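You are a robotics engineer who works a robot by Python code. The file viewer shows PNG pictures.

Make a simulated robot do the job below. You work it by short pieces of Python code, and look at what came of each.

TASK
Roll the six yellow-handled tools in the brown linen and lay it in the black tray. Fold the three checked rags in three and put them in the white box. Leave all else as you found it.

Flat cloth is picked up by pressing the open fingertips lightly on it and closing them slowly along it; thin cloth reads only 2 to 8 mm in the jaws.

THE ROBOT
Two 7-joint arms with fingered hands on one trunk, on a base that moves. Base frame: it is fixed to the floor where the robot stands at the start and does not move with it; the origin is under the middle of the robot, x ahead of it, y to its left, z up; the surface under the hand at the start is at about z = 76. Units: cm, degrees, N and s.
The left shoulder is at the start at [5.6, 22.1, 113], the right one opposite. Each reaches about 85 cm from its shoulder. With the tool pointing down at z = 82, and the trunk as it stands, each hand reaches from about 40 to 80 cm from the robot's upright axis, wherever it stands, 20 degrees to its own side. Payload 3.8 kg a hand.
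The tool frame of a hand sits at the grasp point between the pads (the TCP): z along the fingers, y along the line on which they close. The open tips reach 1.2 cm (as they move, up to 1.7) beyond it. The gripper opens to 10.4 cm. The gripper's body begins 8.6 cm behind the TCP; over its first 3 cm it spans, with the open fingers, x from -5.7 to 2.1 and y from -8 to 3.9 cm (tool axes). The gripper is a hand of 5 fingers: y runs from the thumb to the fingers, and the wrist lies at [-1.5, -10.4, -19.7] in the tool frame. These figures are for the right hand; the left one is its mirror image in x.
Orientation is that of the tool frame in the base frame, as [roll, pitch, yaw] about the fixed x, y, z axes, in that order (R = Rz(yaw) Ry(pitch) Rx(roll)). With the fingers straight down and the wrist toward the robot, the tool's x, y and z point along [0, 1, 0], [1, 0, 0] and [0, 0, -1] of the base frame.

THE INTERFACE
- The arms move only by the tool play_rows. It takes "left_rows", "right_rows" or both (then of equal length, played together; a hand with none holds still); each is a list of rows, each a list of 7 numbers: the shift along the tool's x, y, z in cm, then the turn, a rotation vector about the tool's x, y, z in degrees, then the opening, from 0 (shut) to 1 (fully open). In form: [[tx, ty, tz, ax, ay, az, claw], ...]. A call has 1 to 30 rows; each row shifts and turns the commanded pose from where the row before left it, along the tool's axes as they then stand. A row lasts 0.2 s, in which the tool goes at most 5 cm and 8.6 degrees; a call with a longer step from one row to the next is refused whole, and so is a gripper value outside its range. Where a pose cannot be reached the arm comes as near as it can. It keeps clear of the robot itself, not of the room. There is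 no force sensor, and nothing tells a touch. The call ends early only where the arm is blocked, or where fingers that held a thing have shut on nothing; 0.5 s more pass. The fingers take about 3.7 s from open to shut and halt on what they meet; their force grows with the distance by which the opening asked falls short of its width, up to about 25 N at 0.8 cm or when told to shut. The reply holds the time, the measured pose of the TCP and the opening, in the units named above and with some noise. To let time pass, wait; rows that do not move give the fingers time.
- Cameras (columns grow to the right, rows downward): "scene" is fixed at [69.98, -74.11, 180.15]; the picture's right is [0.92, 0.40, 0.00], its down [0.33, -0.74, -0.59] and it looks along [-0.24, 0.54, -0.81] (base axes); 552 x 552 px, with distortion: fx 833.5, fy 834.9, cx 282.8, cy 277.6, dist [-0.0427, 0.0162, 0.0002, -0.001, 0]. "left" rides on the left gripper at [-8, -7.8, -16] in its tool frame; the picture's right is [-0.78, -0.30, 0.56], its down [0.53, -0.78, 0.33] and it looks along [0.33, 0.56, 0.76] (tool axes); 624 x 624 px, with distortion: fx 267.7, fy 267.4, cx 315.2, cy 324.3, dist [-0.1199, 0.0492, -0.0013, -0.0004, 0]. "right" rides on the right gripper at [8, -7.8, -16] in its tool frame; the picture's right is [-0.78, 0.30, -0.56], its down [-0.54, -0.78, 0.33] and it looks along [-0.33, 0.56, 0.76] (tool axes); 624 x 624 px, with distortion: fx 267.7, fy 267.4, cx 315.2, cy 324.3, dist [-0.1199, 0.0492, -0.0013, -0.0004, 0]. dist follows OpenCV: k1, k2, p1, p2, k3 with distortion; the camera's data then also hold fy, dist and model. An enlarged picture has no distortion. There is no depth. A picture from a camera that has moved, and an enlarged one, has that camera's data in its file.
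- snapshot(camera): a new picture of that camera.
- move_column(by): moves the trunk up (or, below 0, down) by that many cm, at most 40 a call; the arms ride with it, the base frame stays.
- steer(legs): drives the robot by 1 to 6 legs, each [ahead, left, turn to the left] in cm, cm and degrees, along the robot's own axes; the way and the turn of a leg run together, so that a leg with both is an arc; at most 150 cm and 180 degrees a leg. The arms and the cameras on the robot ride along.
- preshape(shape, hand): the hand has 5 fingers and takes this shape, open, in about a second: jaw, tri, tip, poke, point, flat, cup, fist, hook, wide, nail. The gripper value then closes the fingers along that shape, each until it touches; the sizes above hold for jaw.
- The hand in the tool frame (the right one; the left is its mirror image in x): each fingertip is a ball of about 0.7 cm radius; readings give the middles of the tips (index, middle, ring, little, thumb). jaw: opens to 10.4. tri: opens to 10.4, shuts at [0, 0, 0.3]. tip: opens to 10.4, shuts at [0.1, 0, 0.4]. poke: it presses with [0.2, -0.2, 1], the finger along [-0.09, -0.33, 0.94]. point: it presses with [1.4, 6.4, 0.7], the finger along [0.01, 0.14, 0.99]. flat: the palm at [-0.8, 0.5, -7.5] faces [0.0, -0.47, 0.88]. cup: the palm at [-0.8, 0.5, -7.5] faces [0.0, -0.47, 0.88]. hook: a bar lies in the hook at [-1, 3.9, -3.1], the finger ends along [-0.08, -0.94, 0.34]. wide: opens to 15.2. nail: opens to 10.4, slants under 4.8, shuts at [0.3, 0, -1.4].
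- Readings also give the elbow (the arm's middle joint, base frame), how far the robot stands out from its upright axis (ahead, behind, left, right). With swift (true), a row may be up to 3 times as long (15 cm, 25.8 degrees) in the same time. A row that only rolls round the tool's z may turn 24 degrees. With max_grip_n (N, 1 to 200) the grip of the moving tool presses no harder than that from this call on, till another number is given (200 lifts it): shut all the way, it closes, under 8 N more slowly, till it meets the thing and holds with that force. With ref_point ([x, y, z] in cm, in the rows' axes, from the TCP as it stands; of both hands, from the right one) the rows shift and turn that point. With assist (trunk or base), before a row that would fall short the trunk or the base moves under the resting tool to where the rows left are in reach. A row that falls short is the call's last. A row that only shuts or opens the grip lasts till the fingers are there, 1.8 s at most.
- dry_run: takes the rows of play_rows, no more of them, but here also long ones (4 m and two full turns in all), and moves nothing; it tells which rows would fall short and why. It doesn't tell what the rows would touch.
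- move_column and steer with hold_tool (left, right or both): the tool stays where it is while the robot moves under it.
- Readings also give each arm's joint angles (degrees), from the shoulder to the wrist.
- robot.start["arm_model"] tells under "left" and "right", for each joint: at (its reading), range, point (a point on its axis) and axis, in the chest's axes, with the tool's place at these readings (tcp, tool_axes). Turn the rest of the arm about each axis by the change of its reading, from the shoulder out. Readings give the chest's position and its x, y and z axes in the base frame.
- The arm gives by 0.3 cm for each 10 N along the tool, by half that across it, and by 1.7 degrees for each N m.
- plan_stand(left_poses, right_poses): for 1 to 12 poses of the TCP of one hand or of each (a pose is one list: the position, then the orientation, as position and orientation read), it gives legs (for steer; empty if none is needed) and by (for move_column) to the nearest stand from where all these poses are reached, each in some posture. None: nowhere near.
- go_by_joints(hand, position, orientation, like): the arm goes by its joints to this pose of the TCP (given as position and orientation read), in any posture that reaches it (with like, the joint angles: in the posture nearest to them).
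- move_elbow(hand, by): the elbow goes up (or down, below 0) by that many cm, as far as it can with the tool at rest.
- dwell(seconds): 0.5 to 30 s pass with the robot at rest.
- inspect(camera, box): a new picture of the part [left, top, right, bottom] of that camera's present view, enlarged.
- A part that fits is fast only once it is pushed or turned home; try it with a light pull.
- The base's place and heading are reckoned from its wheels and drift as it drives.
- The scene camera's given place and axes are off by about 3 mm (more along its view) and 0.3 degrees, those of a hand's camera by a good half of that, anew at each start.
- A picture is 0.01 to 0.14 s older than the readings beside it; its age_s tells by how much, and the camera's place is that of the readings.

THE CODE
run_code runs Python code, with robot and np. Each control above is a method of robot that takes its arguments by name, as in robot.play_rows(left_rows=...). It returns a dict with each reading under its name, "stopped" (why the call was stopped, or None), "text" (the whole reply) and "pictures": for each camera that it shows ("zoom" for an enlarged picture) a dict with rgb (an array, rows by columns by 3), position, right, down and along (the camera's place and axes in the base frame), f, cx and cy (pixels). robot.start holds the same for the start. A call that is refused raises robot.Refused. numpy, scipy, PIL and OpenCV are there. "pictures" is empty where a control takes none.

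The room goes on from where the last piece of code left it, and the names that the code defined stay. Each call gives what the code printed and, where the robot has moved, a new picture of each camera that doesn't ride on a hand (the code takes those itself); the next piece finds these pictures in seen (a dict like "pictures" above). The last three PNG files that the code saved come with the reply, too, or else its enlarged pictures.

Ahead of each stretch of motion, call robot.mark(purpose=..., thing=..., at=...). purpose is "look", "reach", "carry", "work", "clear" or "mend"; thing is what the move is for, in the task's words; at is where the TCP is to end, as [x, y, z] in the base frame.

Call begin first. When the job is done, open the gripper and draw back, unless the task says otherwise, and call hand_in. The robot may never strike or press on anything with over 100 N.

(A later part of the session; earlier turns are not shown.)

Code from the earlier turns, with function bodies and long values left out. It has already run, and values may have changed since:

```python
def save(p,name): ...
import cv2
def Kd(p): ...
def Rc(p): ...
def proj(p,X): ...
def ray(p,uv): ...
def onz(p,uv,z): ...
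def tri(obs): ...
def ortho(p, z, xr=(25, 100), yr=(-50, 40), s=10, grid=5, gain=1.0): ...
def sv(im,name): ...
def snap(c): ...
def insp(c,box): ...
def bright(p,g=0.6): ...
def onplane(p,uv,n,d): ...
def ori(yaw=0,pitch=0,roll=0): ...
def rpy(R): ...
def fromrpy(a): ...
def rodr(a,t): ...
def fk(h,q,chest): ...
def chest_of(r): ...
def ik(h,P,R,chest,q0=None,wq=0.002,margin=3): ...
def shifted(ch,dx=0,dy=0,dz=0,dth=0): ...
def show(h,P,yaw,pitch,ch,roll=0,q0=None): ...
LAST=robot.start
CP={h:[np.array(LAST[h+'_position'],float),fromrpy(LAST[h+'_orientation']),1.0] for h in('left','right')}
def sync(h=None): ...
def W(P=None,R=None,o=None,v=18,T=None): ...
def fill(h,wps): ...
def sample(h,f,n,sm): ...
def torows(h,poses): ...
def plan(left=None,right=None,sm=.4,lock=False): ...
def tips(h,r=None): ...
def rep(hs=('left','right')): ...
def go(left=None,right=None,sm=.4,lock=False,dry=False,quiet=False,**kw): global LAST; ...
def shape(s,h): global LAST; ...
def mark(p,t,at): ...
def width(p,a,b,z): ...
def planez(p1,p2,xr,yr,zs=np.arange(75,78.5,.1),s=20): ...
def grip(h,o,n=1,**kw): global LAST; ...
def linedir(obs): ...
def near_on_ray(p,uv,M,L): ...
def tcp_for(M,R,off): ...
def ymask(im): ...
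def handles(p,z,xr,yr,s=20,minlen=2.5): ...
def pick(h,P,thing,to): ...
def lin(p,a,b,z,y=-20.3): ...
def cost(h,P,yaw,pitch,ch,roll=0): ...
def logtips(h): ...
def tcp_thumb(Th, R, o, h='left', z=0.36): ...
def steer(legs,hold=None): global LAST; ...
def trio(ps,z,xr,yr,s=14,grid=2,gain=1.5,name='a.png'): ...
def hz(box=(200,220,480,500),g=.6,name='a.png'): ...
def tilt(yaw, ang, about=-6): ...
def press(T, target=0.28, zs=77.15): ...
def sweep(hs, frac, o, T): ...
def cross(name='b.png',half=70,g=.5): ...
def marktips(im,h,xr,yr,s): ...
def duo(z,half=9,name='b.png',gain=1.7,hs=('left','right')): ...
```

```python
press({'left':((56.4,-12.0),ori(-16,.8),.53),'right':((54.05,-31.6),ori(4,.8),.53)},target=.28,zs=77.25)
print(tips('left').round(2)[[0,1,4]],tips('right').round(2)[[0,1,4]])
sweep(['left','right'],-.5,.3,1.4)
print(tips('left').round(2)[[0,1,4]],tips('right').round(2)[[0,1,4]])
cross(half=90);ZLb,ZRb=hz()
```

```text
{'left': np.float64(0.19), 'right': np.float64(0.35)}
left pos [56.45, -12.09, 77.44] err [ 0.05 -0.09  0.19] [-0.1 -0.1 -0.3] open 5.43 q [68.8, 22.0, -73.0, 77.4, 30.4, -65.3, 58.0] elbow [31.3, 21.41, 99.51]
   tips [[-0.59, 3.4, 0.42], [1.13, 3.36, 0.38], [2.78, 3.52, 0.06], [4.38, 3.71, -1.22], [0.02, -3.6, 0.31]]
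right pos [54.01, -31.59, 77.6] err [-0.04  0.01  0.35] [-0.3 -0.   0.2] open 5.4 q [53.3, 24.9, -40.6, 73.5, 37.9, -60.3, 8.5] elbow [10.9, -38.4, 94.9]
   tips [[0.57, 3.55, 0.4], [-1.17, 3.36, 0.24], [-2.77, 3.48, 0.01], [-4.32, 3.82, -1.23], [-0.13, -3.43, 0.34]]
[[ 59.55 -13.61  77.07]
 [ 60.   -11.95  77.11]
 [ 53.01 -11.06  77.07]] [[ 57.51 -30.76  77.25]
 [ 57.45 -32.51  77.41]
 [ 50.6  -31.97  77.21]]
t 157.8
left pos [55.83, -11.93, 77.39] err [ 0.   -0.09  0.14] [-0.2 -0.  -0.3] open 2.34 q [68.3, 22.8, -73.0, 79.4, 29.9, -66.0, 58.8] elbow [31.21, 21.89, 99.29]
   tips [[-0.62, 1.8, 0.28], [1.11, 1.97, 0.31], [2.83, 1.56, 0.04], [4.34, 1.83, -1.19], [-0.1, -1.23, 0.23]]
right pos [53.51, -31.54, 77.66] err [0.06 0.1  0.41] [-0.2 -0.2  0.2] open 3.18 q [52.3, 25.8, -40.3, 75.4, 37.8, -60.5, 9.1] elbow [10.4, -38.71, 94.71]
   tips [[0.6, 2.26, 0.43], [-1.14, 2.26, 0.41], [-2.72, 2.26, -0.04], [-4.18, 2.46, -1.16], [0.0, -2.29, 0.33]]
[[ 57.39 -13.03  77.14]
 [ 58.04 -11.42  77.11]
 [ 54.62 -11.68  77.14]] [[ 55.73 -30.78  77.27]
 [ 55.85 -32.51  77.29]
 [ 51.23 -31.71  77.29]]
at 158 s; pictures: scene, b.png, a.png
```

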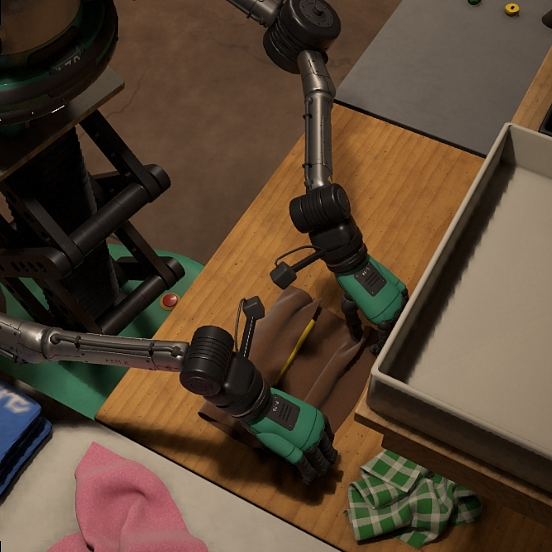

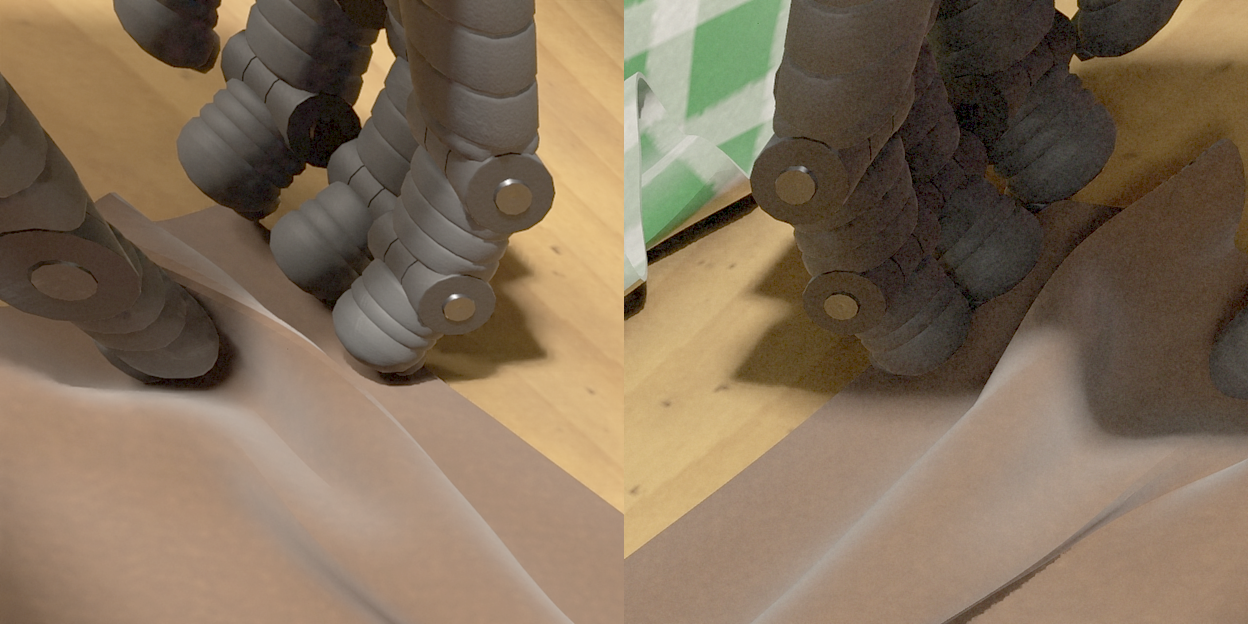

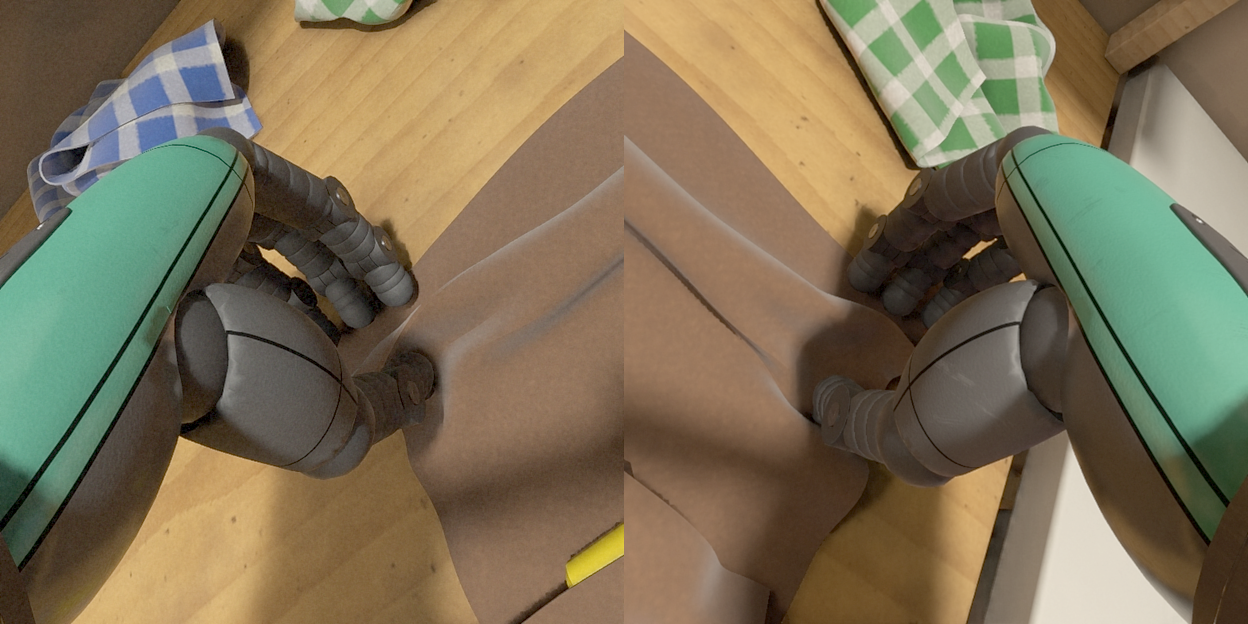

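```python
mark('work','brown linen (wrap the far end over the tools)',[38,-29,80])
sweep(['left','right'],-.6,0,1.6)
grip(['left','right'],0,2)
go(left=[W(CP['left'][0]+[-.3,0,3.5],v=5)],right=[W(CP['right'][0]+[-.3,-.2,3.5],v=5)],lock=True,sm=.2)
ZLb,ZRb=hz((120,180,480,540))
L5=snap('left');R5=snap('right');S5=snap('scene')
trio([L5,R5,S5],77.5,(36,62),(-38,-4),15,2,1.6,'b.png')
```

```text
t 160.2
left pos [54.95, -11.66, 77.42] err [ 0.02 -0.08  0.17] [-0.2 -0.2 -0.3] open 0.78 q [67.5, 24.1, -73.0, 82.3, 29.1, -67.1, 60.0] elbow [31.0, 22.59, 99.1]
   tips [[-0.65, 1.49, 0.41], [1.05, 0.88, 0.35], [2.85, 0.7, 0.03], [4.3, 0.9, -1.14], [-0.17, 0.26, -0.16]]
right pos [52.48, -31.72, 77.59] err [-0.04 -0.01  0.34] [-0.3 -0.3  0.1] open 0.84 q [50.5, 27.5, -39.9, 78.6, 37.6, -60.9, 10.1] elbow [9.39, -39.3, 94.38]
   tips [[0.73, 1.38, 0.47], [-1.12, 0.82, 0.23], [-2.73, 0.69, -0.01], [-4.25, 0.94, -1.21], [0.3, 0.23, -0.24]]
left pos [54.87, -11.66, 77.46] err [-0.06 -0.08  0.21] [-0.2 -0.1 -0.4] open 0.54 q [67.5, 24.1, -73.0, 82.3, 29.2, -67.1, 60.0] elbow [31.0, 22.59, 99.1]
   tips [[-0.67, 1.3, 0.4], [1.11, 0.78, 0.26], [2.7, 0.63, -0.04], [4.26, 0.73, -1.34], [-0.06, 0.32, -0.17]]
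right pos [52.46, -31.58, 77.63] err [-0.06  0.13  0.38] [-0.2 -0.4  0.2] open 0.45 q [50.5, 27.5, -39.9, 78.7, 37.7, -60.9, 10.1] elbow [9.41, -39.29, 94.3]
   tips [[0.5, 1.4, 0.5], [-1.14, 0.52, 0.03], [-2.64, 0.45, 0.03], [-4.34, 0.67, -1.18], [0.17, 0.2, -0.23]]
t 162.7
left pos [54.64, -11.63, 80.75] err [ 0.01 -0.05  0.  ] [-0.1  0.1 -0.3] open 0.54 q [69.4, 25.0, -71.1, 85.9, 31.3, -71.5, 59.0] elbow [31.5, 23.0, 100.1]
   tips [[-0.67, 1.3, 0.4], [1.11, 0.78, 0.26], [2.7, 0.63, -0.04], [4.26, 0.73, -1.34], [-0.06, 0.32, -0.17]]
right pos [52.16, -31.89, 80.75] err [-0.06  0.02  0.  ] [-0.2 -0.   0.1] open 0.24 q [52.6, 29.4, -39.7, 82.3, 39.5, -65.1, 11.4] elbow [9.58, -40.19, 95.4]
   tips [[1.03, 1.43, 0.5], [-1.01, 0.29, 0.1], [-2.73, 0.26, 0.0], [-4.15, 0.54, -1.25], [0.49, 0.3, -0.11]]
at 163 s; pictures: scene, a.png, b.png
```

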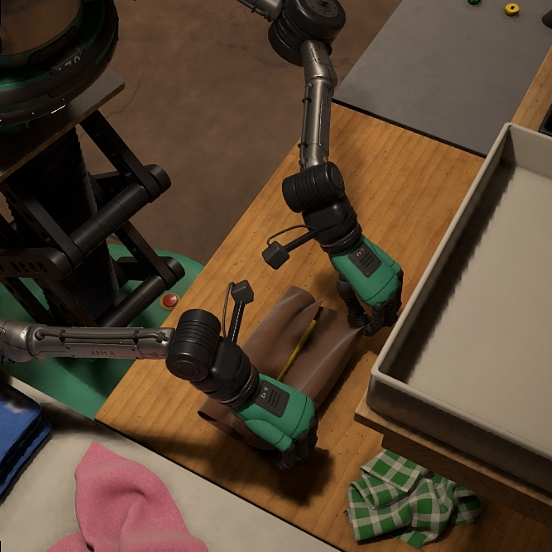

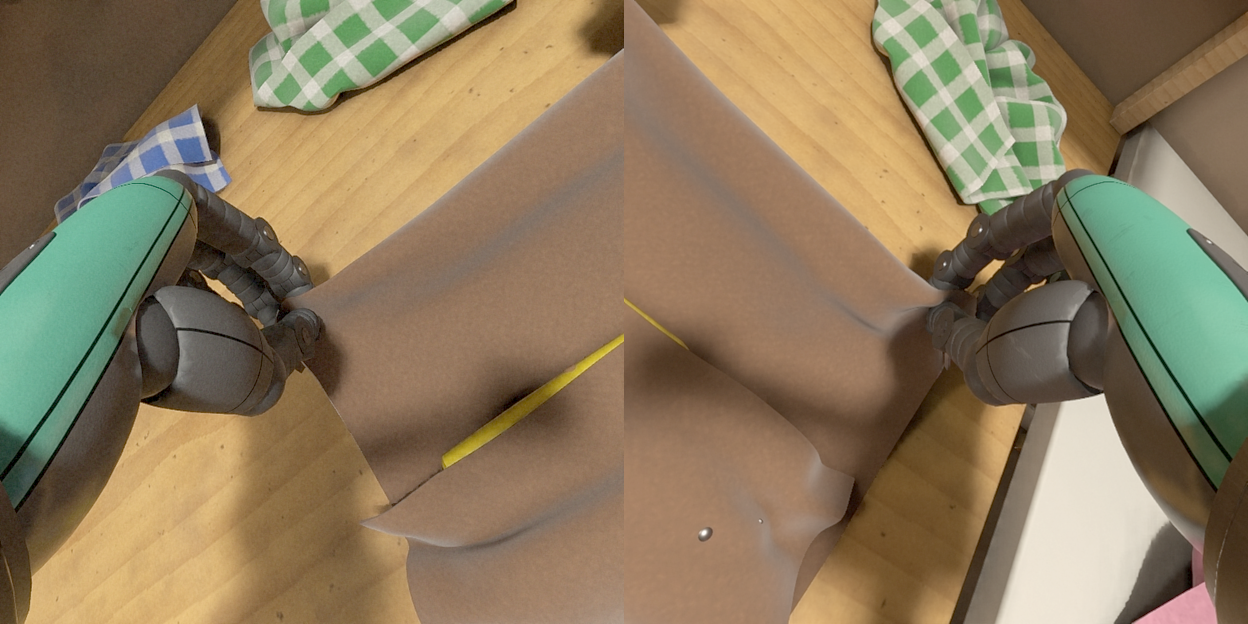

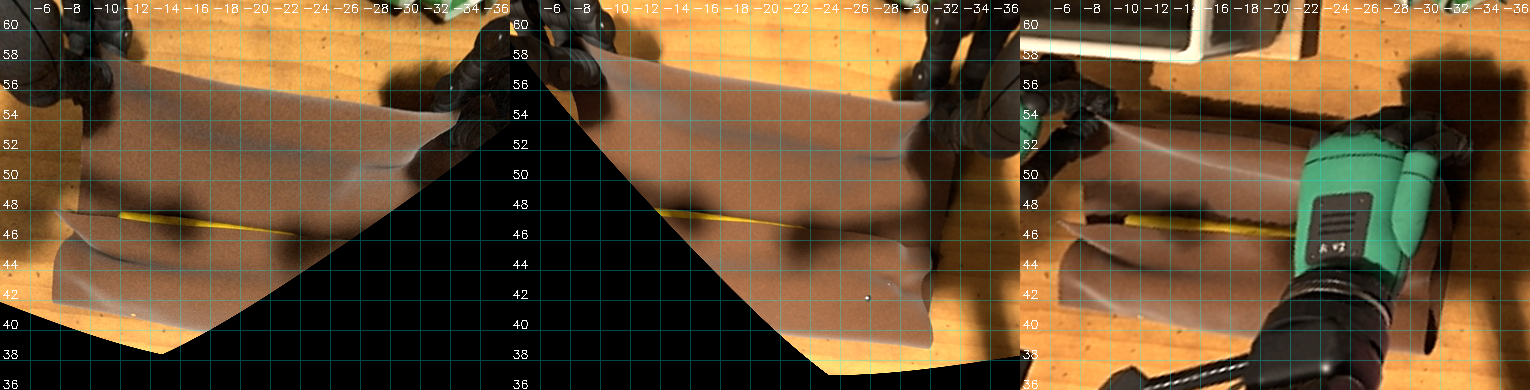

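```python
wl=[W([52,-11.2,83.3],tilt(-16,3),v=6),W([48,-10.7,84.6],tilt(-16,10),v=6),W([44,-10.2,83.4],tilt(-16,17),v=6),W([41.6,-9.9,81.3],tilt(-16,22),v=6)]
wr=[W([49.6,-31.5,83.2],tilt(4,3),v=6),W([45.7,-31.0,84.4],tilt(4,10),v=6),W([41.8,-30.5,83.2],tilt(4,17),v=6),W([39.4,-30.2,81.3],tilt(4,22),v=6)]
go(left=wl,right=wr,lock=True,dry=True)
go(left=wl,right=wr,lock=True)
ZLb,ZRb=hz((120,180,480,540))
Zs=insp('scene',[170,260,350,440]);sv(bright(Zs,.5),'b.png')
```

```text
15 rows; every row is in reach
left fingertips at the last pose, as now bent (base frame): [[42.7, -10.9, 81.4], [42.7, -9.1, 81.4], [42.8, -7.5, 81.7], [42.9, -5.9, 83.0], [41.7, -10.1, 81.6]]
right fingertips at the last pose, as now bent (base frame): [[40.7, -29.0, 81.3], [39.6, -31.2, 81.4], [39.7, -32.9, 81.6], [39.5, -34.3, 82.9], [39.5, -29.7, 81.5]]
t 166.1
left pos [41.59, -9.92, 81.28] err [-0.01 -0.02 -0.02] [-0.   0.1 -0. ] open 0.54 q [60.4, 33.8, -85.1, 120.3, -4.9, -87.8, 82.9] elbow [28.51, 27.89, 96.89]
   tips [[-0.67, 1.3, 0.4], [1.11, 0.78, 0.26], [2.76, 0.5, 0.01], [4.26, 0.73, -1.34], [-0.06, 0.32, -0.17]]
right pos [39.35, -30.17, 81.34] err [-0.05  0.03  0.04] [-0.2 -0.   0. ] open 0.21 q [15.2, 51.7, -28.3, 124.1, 14.8, -46.0, 34.8] elbow [-7.52, -45.29, 94.11]
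   tips [[1.03, 1.43, 0.5], [-1.01, 0.29, 0.1], [-2.73, 0.26, 0.0], [-4.15, 0.54, -1.25], [0.49, 0.3, -0.11]]
at 166 s; pictures: scene, a.png, b.png
```

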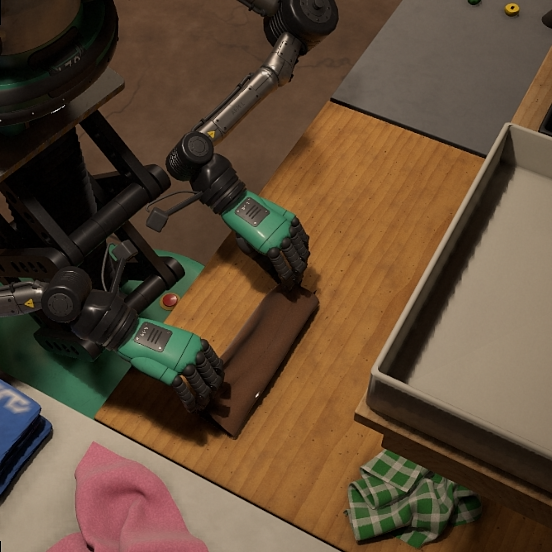

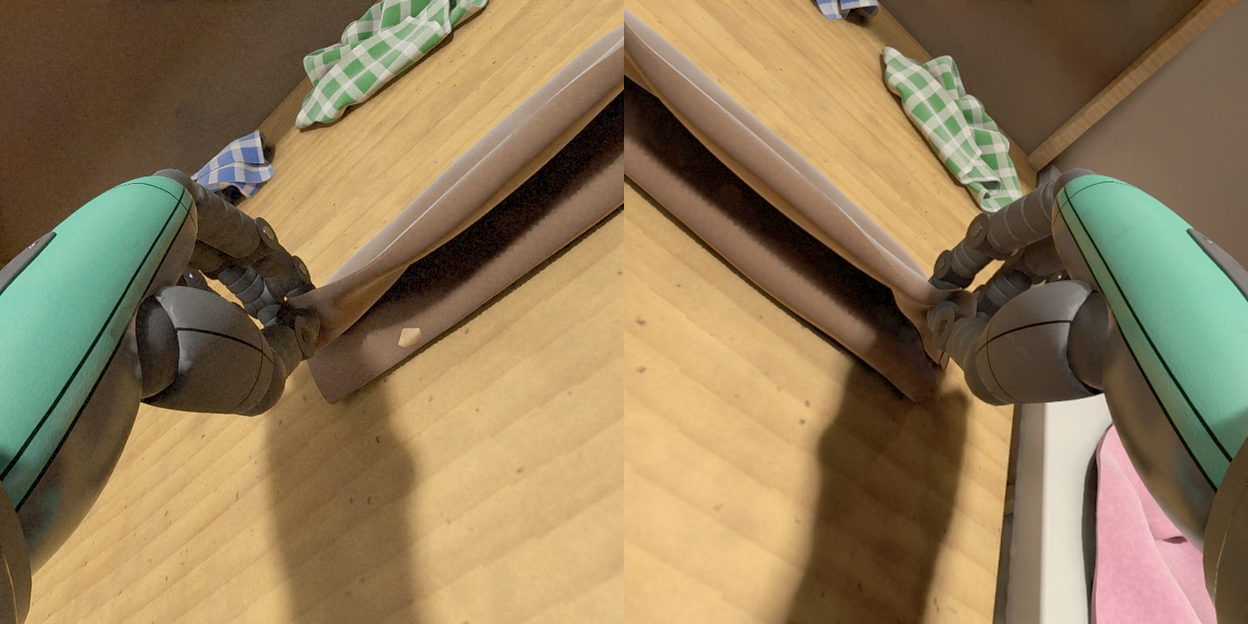

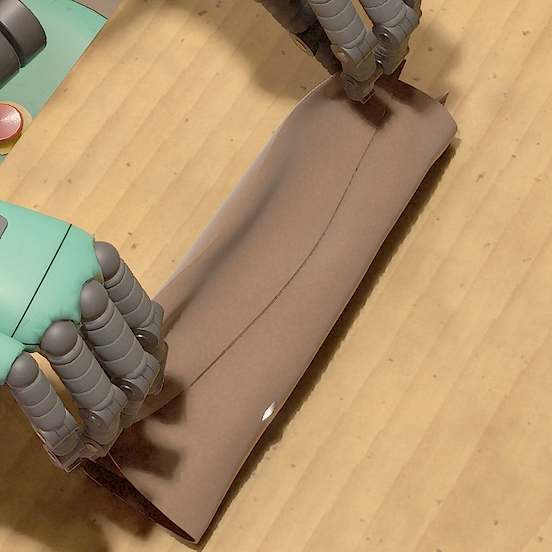

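```python
print(onz(Zs,(456,135),77.8),onz(Zs,(300,365),77.8),onz(Zs,(203,535),77.8),'near fold',onz(ZLb,(334,401),77.4),onz(ZRb,(922-624,399),77.4))
wl=[W([40.0,-9.6,79.7],tilt(-16,34),v=3)]
wr=[W([37.6,-30.2,79.7],tilt(4,34),v=3)]
go(left=wl,right=wr,lock=True)
ZLb,ZRb=hz((120,180,480,540))
Zs=insp('scene',[170,260,350,440]);sv(bright(Zs,.5),'b.png')
print(onz(Zs,(456,135),77.8))
```

```text
[46.92291555 -8.35078709 77.8       ] [ 45.21382215 -22.93124772  77.8       ] [ 44.80824566 -32.30719999  77.8       ] near fold [40.93180101 -7.97751878 77.4       ] [ 38.35582255 -31.86406637  77.4       ]
t 167.6
left pos [39.99, -9.65, 79.73] err [-0.01 -0.05  0.03] [0.1 0.2 0. ] open 0.54 q [57.5, 32.6, -94.2, 119.1, -24.1, -90.8, 89.6] elbow [27.51, 27.6, 95.5]
   tips [[-0.67, 1.3, 0.4], [1.11, 0.78, 0.26], [2.76, 0.5, 0.01], [4.26, 0.73, -1.34], [-0.06, 0.32, -0.17]]
right pos [37.5, -30.2, 79.69] err [-0.1   0.   -0.01] [-0.1  0.1 -0.1] open 0.21 q [-3.2, 46.0, -19.5, 124.8, -8.2, -30.0, 41.8] elbow [-13.21, -42.0, 91.91]
   tips [[1.03, 1.43, 0.5], [-1.01, 0.29, 0.1], [-2.73, 0.26, 0.0], [-4.15, 0.54, -1.25], [0.49, 0.3, -0.11]]
[46.92291555 -8.35078709 77.8       ]
at 168 s; pictures: scene, a.png, b.png
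```

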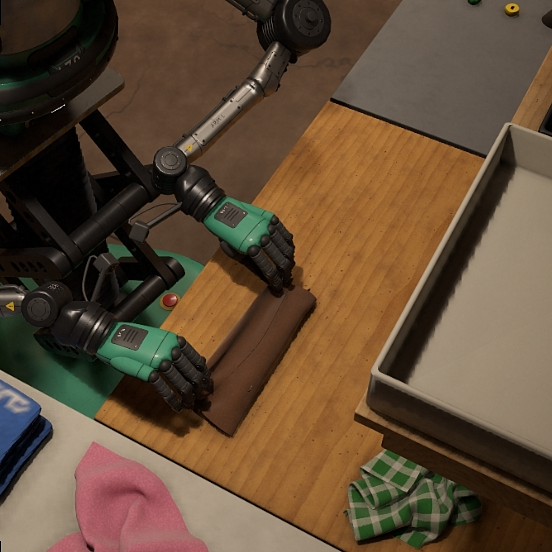

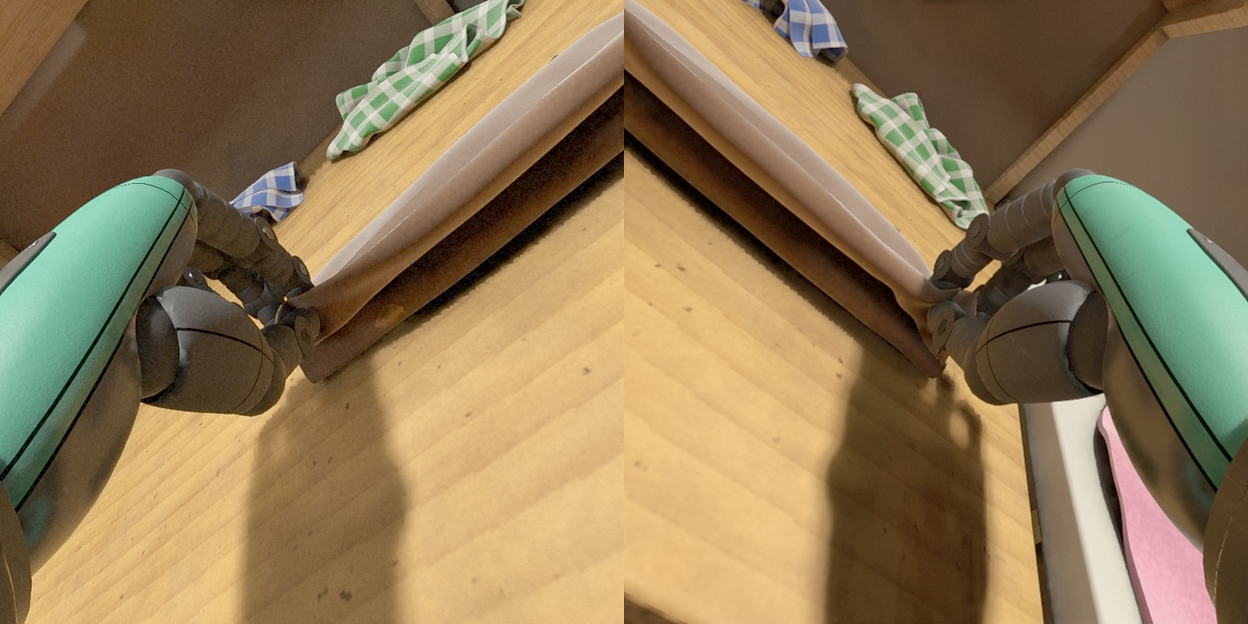

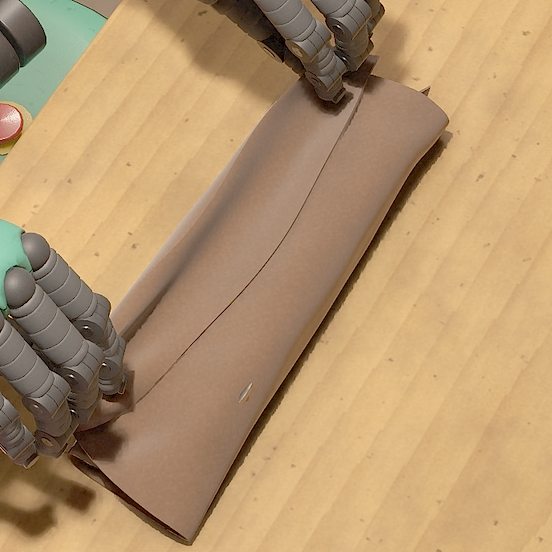

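```python
mark('clear','brown linen (far edge)',[35,-30,83])
wl=[W(CP['left'][0]+[-.8,.2,.5],o=.28,T=1.1)]
wr=[W(CP['right'][0]+[-.8,0,.5],o=.28,T=1.1)]
go(left=wl,right=wr,lock=True,sm=.2)
ZLb,ZRb=hz((120,180,480,540))
Zs=insp('scene',[170,260,350,440]);sv(bright(Zs,.5),'b.png')
```

```text
t 169.4
left pos [39.24, -9.43, 80.17] err [ 0.04 -0.03 -0.03] [0.1 0.2 0. ] open 2.73 q [57.1, 32.8, -94.2, 120.8, -24.5, -92.1, 89.1] elbow [27.29, 27.7, 95.4]
   tips [[-0.6, 2.1, 0.33], [1.16, 2.07, 0.37], [2.77, 2.16, 0.09], [4.16, 2.47, -1.19], [0.11, -2.13, 0.27]]
right pos [36.7, -30.22, 80.16] err [-0.1  -0.02 -0.04] [-0.2  0.1 -0.2] open 2.67 q [-5.3, 46.9, -18.1, 126.7, -8.2, -30.4, 42.2] elbow [-13.89, -42.2, 92.42]
   tips [[0.67, 2.19, 0.4], [-1.08, 2.16, 0.43], [-2.67, 2.21, 0.06], [-4.21, 2.45, -1.18], [0.01, -2.18, 0.28]]
at 169 s; pictures: scene, a.png, b.png
```

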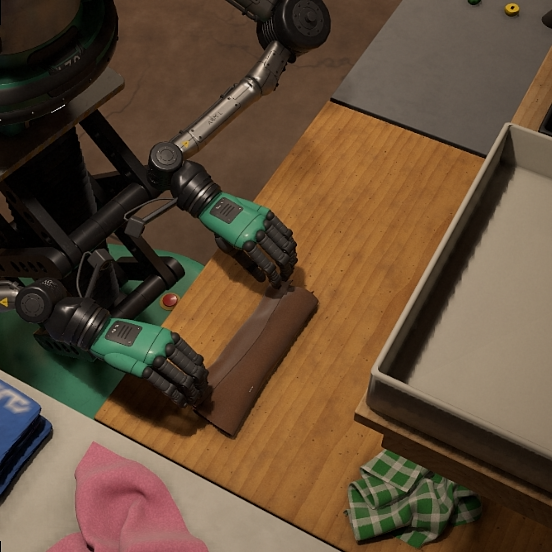

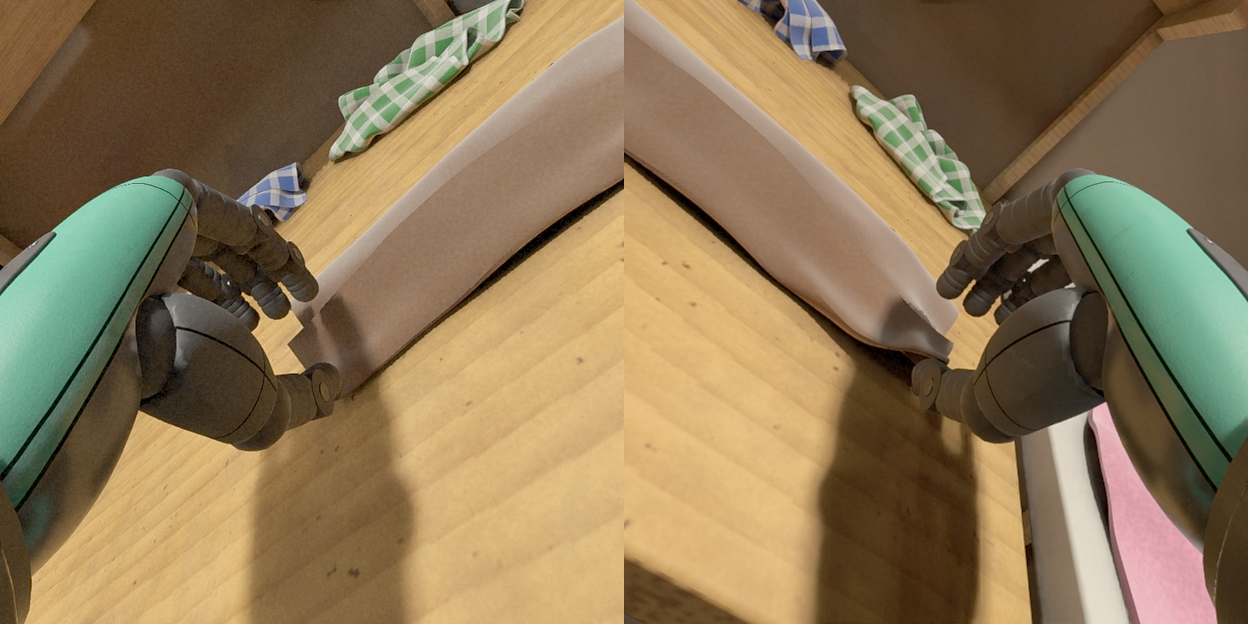

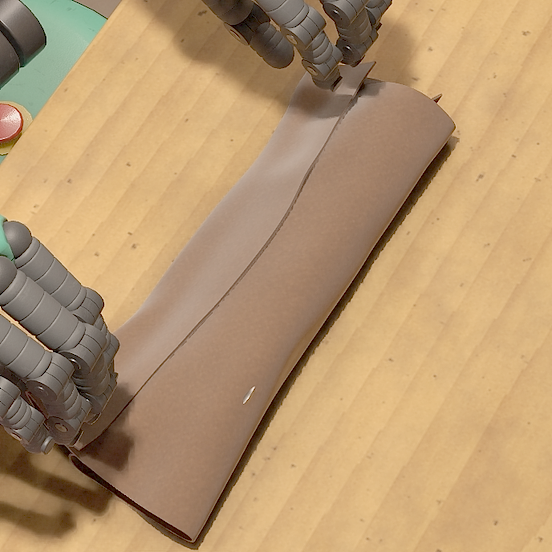

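```python
S5=snap('scene')
print('hem edge L',tri([(Zs,(352,112)),(ZLb,(326,298))]))
print('hem corner R',tri([(Zs,(76,447)),(ZRb,(952-624,341))]))
mark('mend','brown linen (stroke the folded hem out)',[38,-20,80])
go(left=[W(CP['left'][0]+[-1,1,4],v=8),W([42,6,88],ori(-20,5),.5)],right=[W(CP['right'][0]+[0,0,4],v=8),W([38,-25,85],ori(-6,15),.5,T=.8),W([38.5,-19.5,84],ori(-6,-5),.7)])
R5=snap('right');L5=snap('left');S5=snap('scene')
sv(np.concatenate([bright(L5,.6),bright(R5,.6)],1),'a.png')
trio([L5,R5,S5],79,(32,52),(-36,-4),16,2,1.6,'b.png')
```

```text
hem edge L (array([ 42.18, -10.36,  79.26]), [0.25, 0.25])
hem corner R (array([ 38.05, -31.31,  78.88]), [0.13, 0.13])
t 172.4
left pos [42.0, 5.92, 87.99] err [ 0.   -0.08 -0.01] [ 0.2 -0.2 -0.1] open 5.01 q [68.3, 72.3, -71.6, 138.3, 37.5, -69.7, 66.7] elbow [22.28, 43.2, 107.9]
   tips [[-0.61, 3.31, 0.38], [1.11, 3.26, 0.33], [2.71, 3.41, 0.0], [4.32, 3.57, -1.16], [-0.03, -3.35, 0.35]]
right pos [38.35, -19.51, 84.03] err [-0.15 -0.01  0.03] [-0.1  0.  -0. ] open 7.53 q [36.3, 23.7, -37.5, 118.7, 19.3, -96.4, 36.5] elbow [5.29, -36.38, 89.61]
   tips [[0.55, 4.29, 0.42], [-1.12, 4.35, 0.41], [-2.81, 4.47, -0.05], [-4.2, 4.4, -1.26], [0.0, -4.43, 0.37]]
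at 172 s; pictures: scene, a.png, b.png
```

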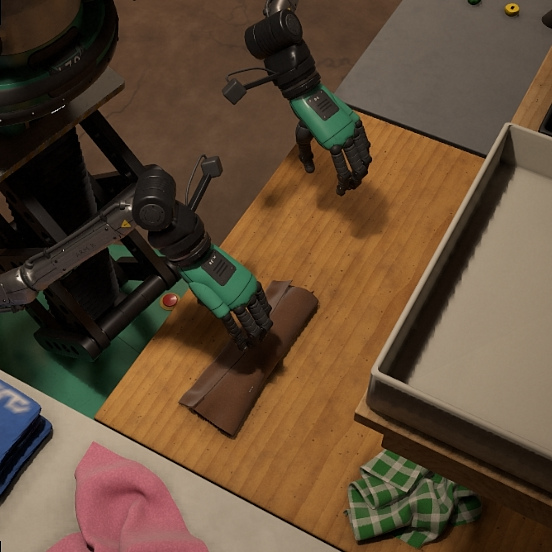

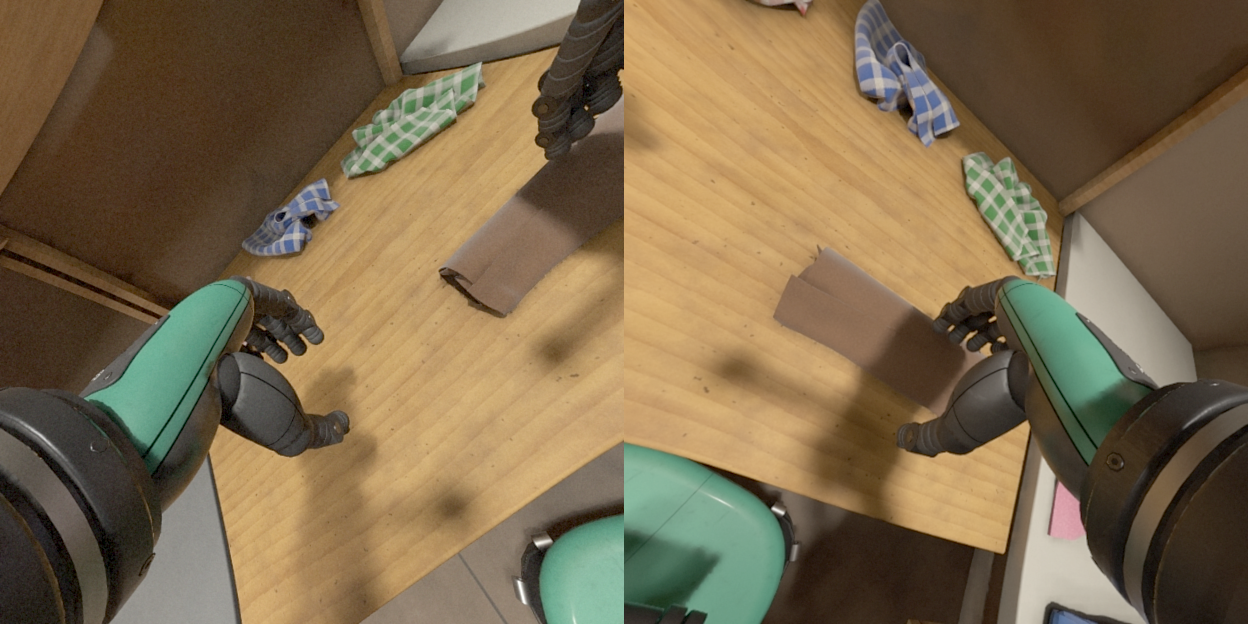

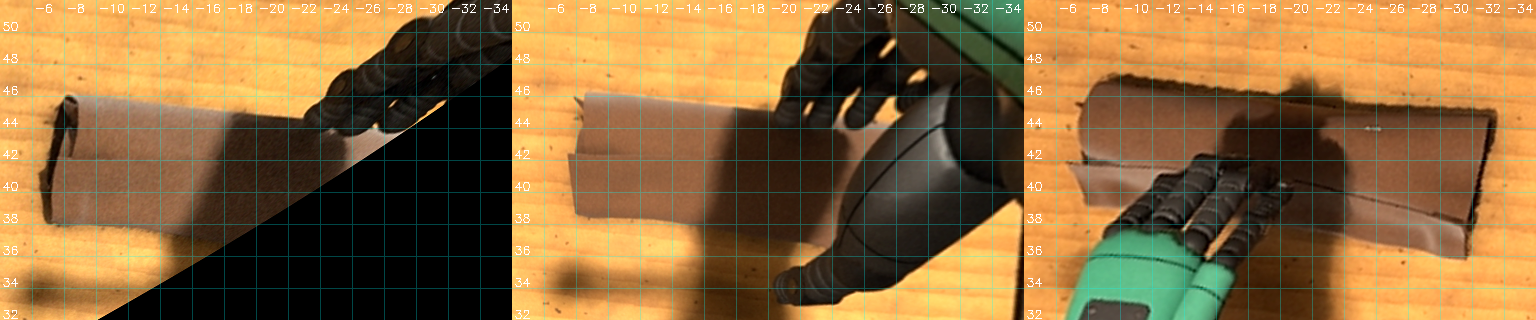

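```python
def elbow(h,by):
    global LAST
    LAST=robot.move_elbow(hand=h,by=by);print(LAST['stopped'],LAST[h+'_elbow'],LAST[h+'_joint angles'])
elbow('right',6)
Rs=ori(-8,-5)
def tcp_fing(F,R,o,z=.41): return np.array(F,float)-R@np.array([-.27,o*5.2+.7,z])
go(right=[W(tcp_fing([42.2,-20,80.1],Rs,.7),Rs,v=5)],sm=.2)
print(tips('right').round(2))
ZLb=insp('left',[424,60,624,260]);ZRb=insp('right',[200,240,440,480]);sv(np.concatenate([bright(ZLb,.5),bright(ZRb,.5)],1),'a.png')
Zs=insp('scene',[170,260,350,440]);sv(bright(Zs,.5),'b.png')
```

```text
None [6.99, -42.09, 95.19] [50.1, 35.8, -52.8, 118.7, 30.6, -89.8, 50.5]
t 174.5
right pos [37.81, -19.15, 80.89] err [-0.18 -0.01  0.  ] [-0.2 -0.1  0.1] open 7.56 q [46.6, 35.6, -54.7, 117.9, 26.2, -87.4, 53.0] elbow [5.89, -41.7, 94.01]
   tips [[0.55, 4.29, 0.42], [-1.12, 4.35, 0.41], [-2.81, 4.47, -0.05], [-4.17, 4.44, -1.25], [0.0, -4.43, 0.37]]
[[ 42.08 -19.19  80.1 ]
 [ 41.91 -20.85  80.11]
 [ 41.84 -22.55  80.57]
 [ 41.72 -23.9   81.77]
 [ 33.41 -18.54  80.9 ]]
at 175 s; pictures: scene, a.png, b.png
```

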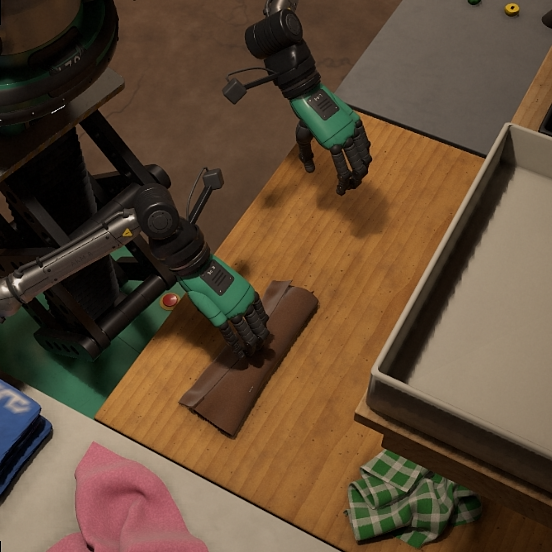

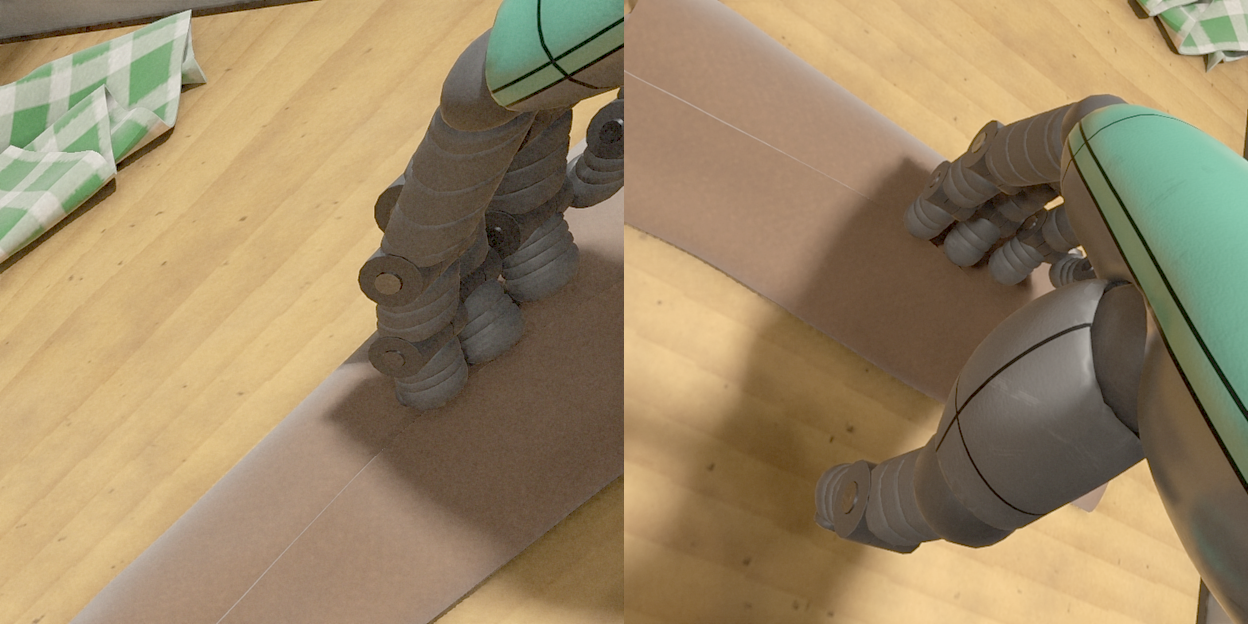

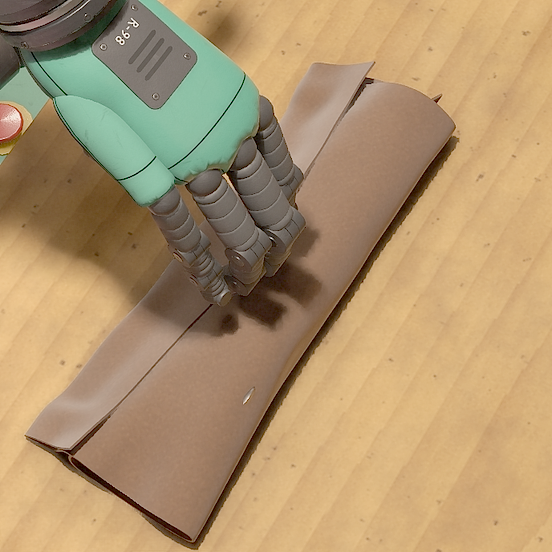

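```python
def lineplane(p,a,b):
    n=np.cross(ray(p,a),ray(p,b));n/=np.linalg.norm(n);return n,n@np.array(p['position'])
def line_at_y(obs,y):
    Pl=[lineplane(*o) for o in obs];A=np.array([[n[0],n[2]] for n,d in Pl]);b=np.array([d-n[1]*y for n,d in Pl]);return np.linalg.lstsq(A,b,rcond=None)[0].round(2)
print('hem',line_at_y([(ZRb,(2,72),(226,190)),(Zs,(303,176),(335,125))],-16),line_at_y([(ZLb,(218,622),(380,455)),(Zs,(303,176),(335,125))],-16))
print('apex',line_at_y([(ZRb,(2,228),(316,400)),(Zs,(165,270),(100,345))],-21))
```

```text
hem [41.67 80.05] [41.51 79.56]
apex [37.33 77.78]
at 175 s; pictures: none, as the robot has not moved
```

```python
go(right=[W(tcp_fing(F,Rs,.7),v=3) for F in([40.4,-19.8,79.6],[38.6,-19.6,78.55],[36.9,-19.4,77.65],[34.8,-19.2,77.6])],sm=.3)
ZLb=insp('left',[404,60,624,280]);ZRb=insp('right',[120,160,440,480]);sv(np.concatenate([bright(ZLb,.5),bright(ZRb,.5)],1),'a.png')
Zs=insp('scene',[150,260,330,440]);sv(bright(Zs,.5),'b.png')
```

```text
t 177.7
right pos [30.53, -18.33, 78.4] err [-0.06  0.01  0.01] [-0.2 -0.3  0.1] open 7.56 q [37.9, 43.4, -57.9, 130.5, 19.8, -87.0, 59.9] elbow [1.0, -43.71, 93.71]
   tips [[0.55, 4.29, 0.42], [-1.12, 4.35, 0.41], [-2.81, 4.47, -0.05], [-4.17, 4.44, -1.25], [0.0, -4.43, 0.37]]
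at 178 s; pictures: scene, a.png, b.png
```

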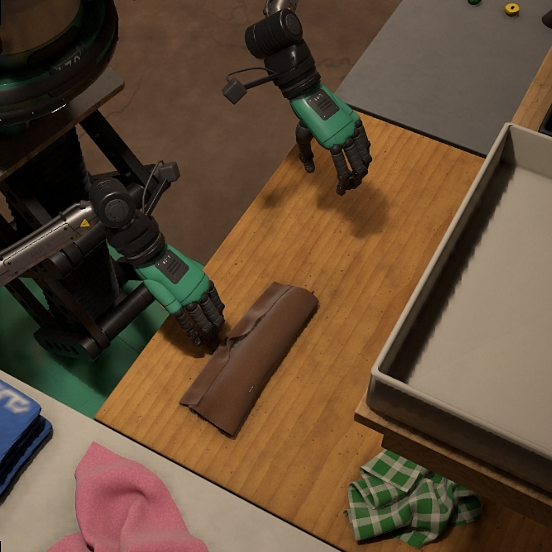

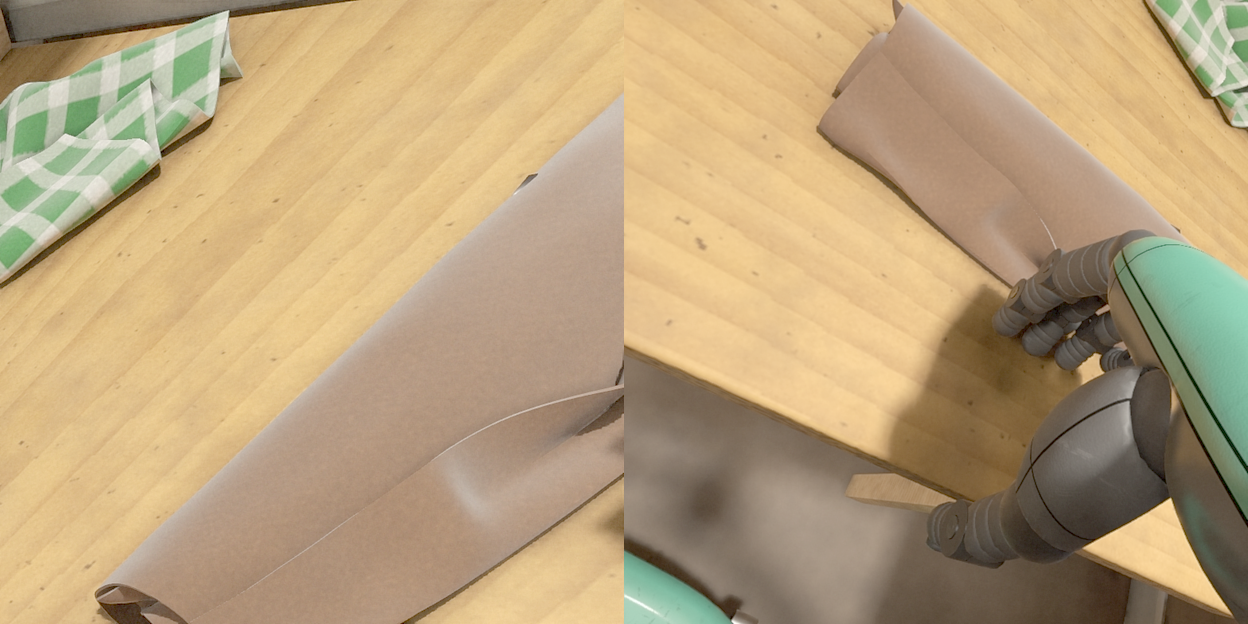

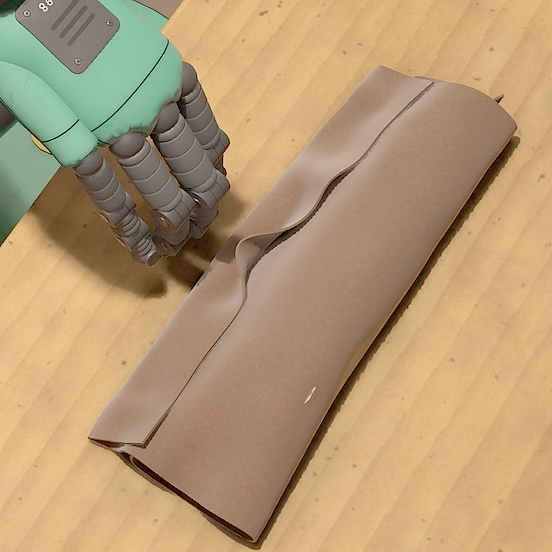

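```python
Zs=insp('scene',[205,320,255,370]);sv(bright(Zs,.5),'b.png')
ZLb=insp('left',[524,140,624,240]);sv(bright(ZLb,.5),'a.png')
```

```text
at 178 s; pictures: b.png, a.png
```

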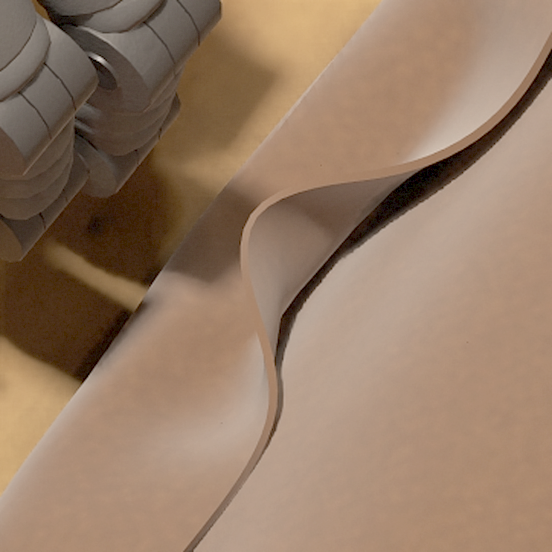

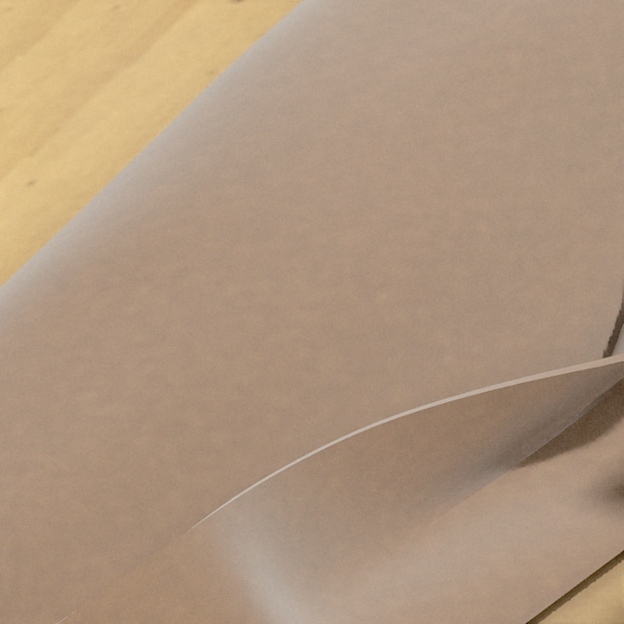

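```python
def curve_match(pa,ua,pb,curve):
    c=np.array(curve,float);t=np.linspace(0,len(c)-1,120);C=np.stack([np.interp(t,range(len(c)),c[:,k]) for k in(0,1)],1)
    r=[tri([(pa,ua),(pb,tuple(u))]) for u in C];i=int(np.argmin([x[1][0] for x in r]));return r[i],C[i].round(0)
cv_=[(550,45),(500,120),(430,163),(350,180),(290,193),(255,215),(246,260),(262,330),(276,400)]
for u in((622,360),(520,383),(400,417),(300,465)): print(curve_match(ZLb,u,Zs,cv_))
for z in (79,79.5,80): print(z,onz(Zs,(255,215),z).round(2),onz(Zs,(335,250),z).round(2))
```

```text
((array([ 37.64, -20.22,  78.37]), [0.0, 0.0]), array([247., 256.]))
((array([ 38.19, -19.22,  78.93]), [0.0, 0.0]), array([316., 187.]))
((array([ 39.01, -18.53,  78.87]), [0.01, 0.01]), array([396., 170.]))
((array([ 39.61, -17.68,  78.73]), [0.0, 0.0]), array([466., 141.]))
79 [ 37.67 -19.95  79.  ] [ 38.85 -20.01  79.  ]
79.5 [ 37.83 -20.22  79.5 ] [ 39.   -20.28  79.5 ]
80 [ 37.99 -20.49  80.  ] [ 39.15 -20.55  80.  ]
at 178 s; pictures: none, as the robot has not moved
```

```python
Rq=ori(-8,33)
Th=np.array([37.1,-20.2,78.35])
go(right=[W(CP['right'][0]+[0,0,3.5],v=8),W(tcp_thumb(Th+[-1.5,.2,1.8],Rq,.3),Rq,.3),W(tcp_thumb(Th+[-1,.1,.1],Rq,.3),v=4),W(tcp_thumb(Th,Rq,.3),v=3)],sm=.3)
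print(tips('right').round(2))
ZLb=insp('left',[464,100,624,260]);ZRb=insp('right',[240,270,400,430]);sv(np.concatenate([bright(ZLb,.5),bright(ZRb,.5)],1),'a.png')
Zs=insp('scene',[190,300,280,390]);sv(bright(Zs,.5),'b.png')
```

```text
t 181.0
right pos [38.67, -20.43, 79.9] err [-0.11  0.01  0.02] [-0.  -0.1 -0.2] open 3.3 q [30.7, 46.7, -64.1, 125.3, -28.7, -62.6, 79.1] elbow [-2.3, -43.99, 92.99]
   tips [[0.59, 2.25, 0.43], [-1.12, 2.35, 0.44], [-2.64, 2.3, -0.06], [-4.27, 2.49, -1.13], [0.05, -2.38, 0.29]]
[[ 40.85 -20.15  80.77]
 [ 40.7  -21.85  80.81]
 [ 40.17 -23.31  81.21]
 [ 39.51 -24.87  82.21]
 [ 36.86 -20.12  78.36]]
at 181 s; pictures: scene, a.png, b.png
```

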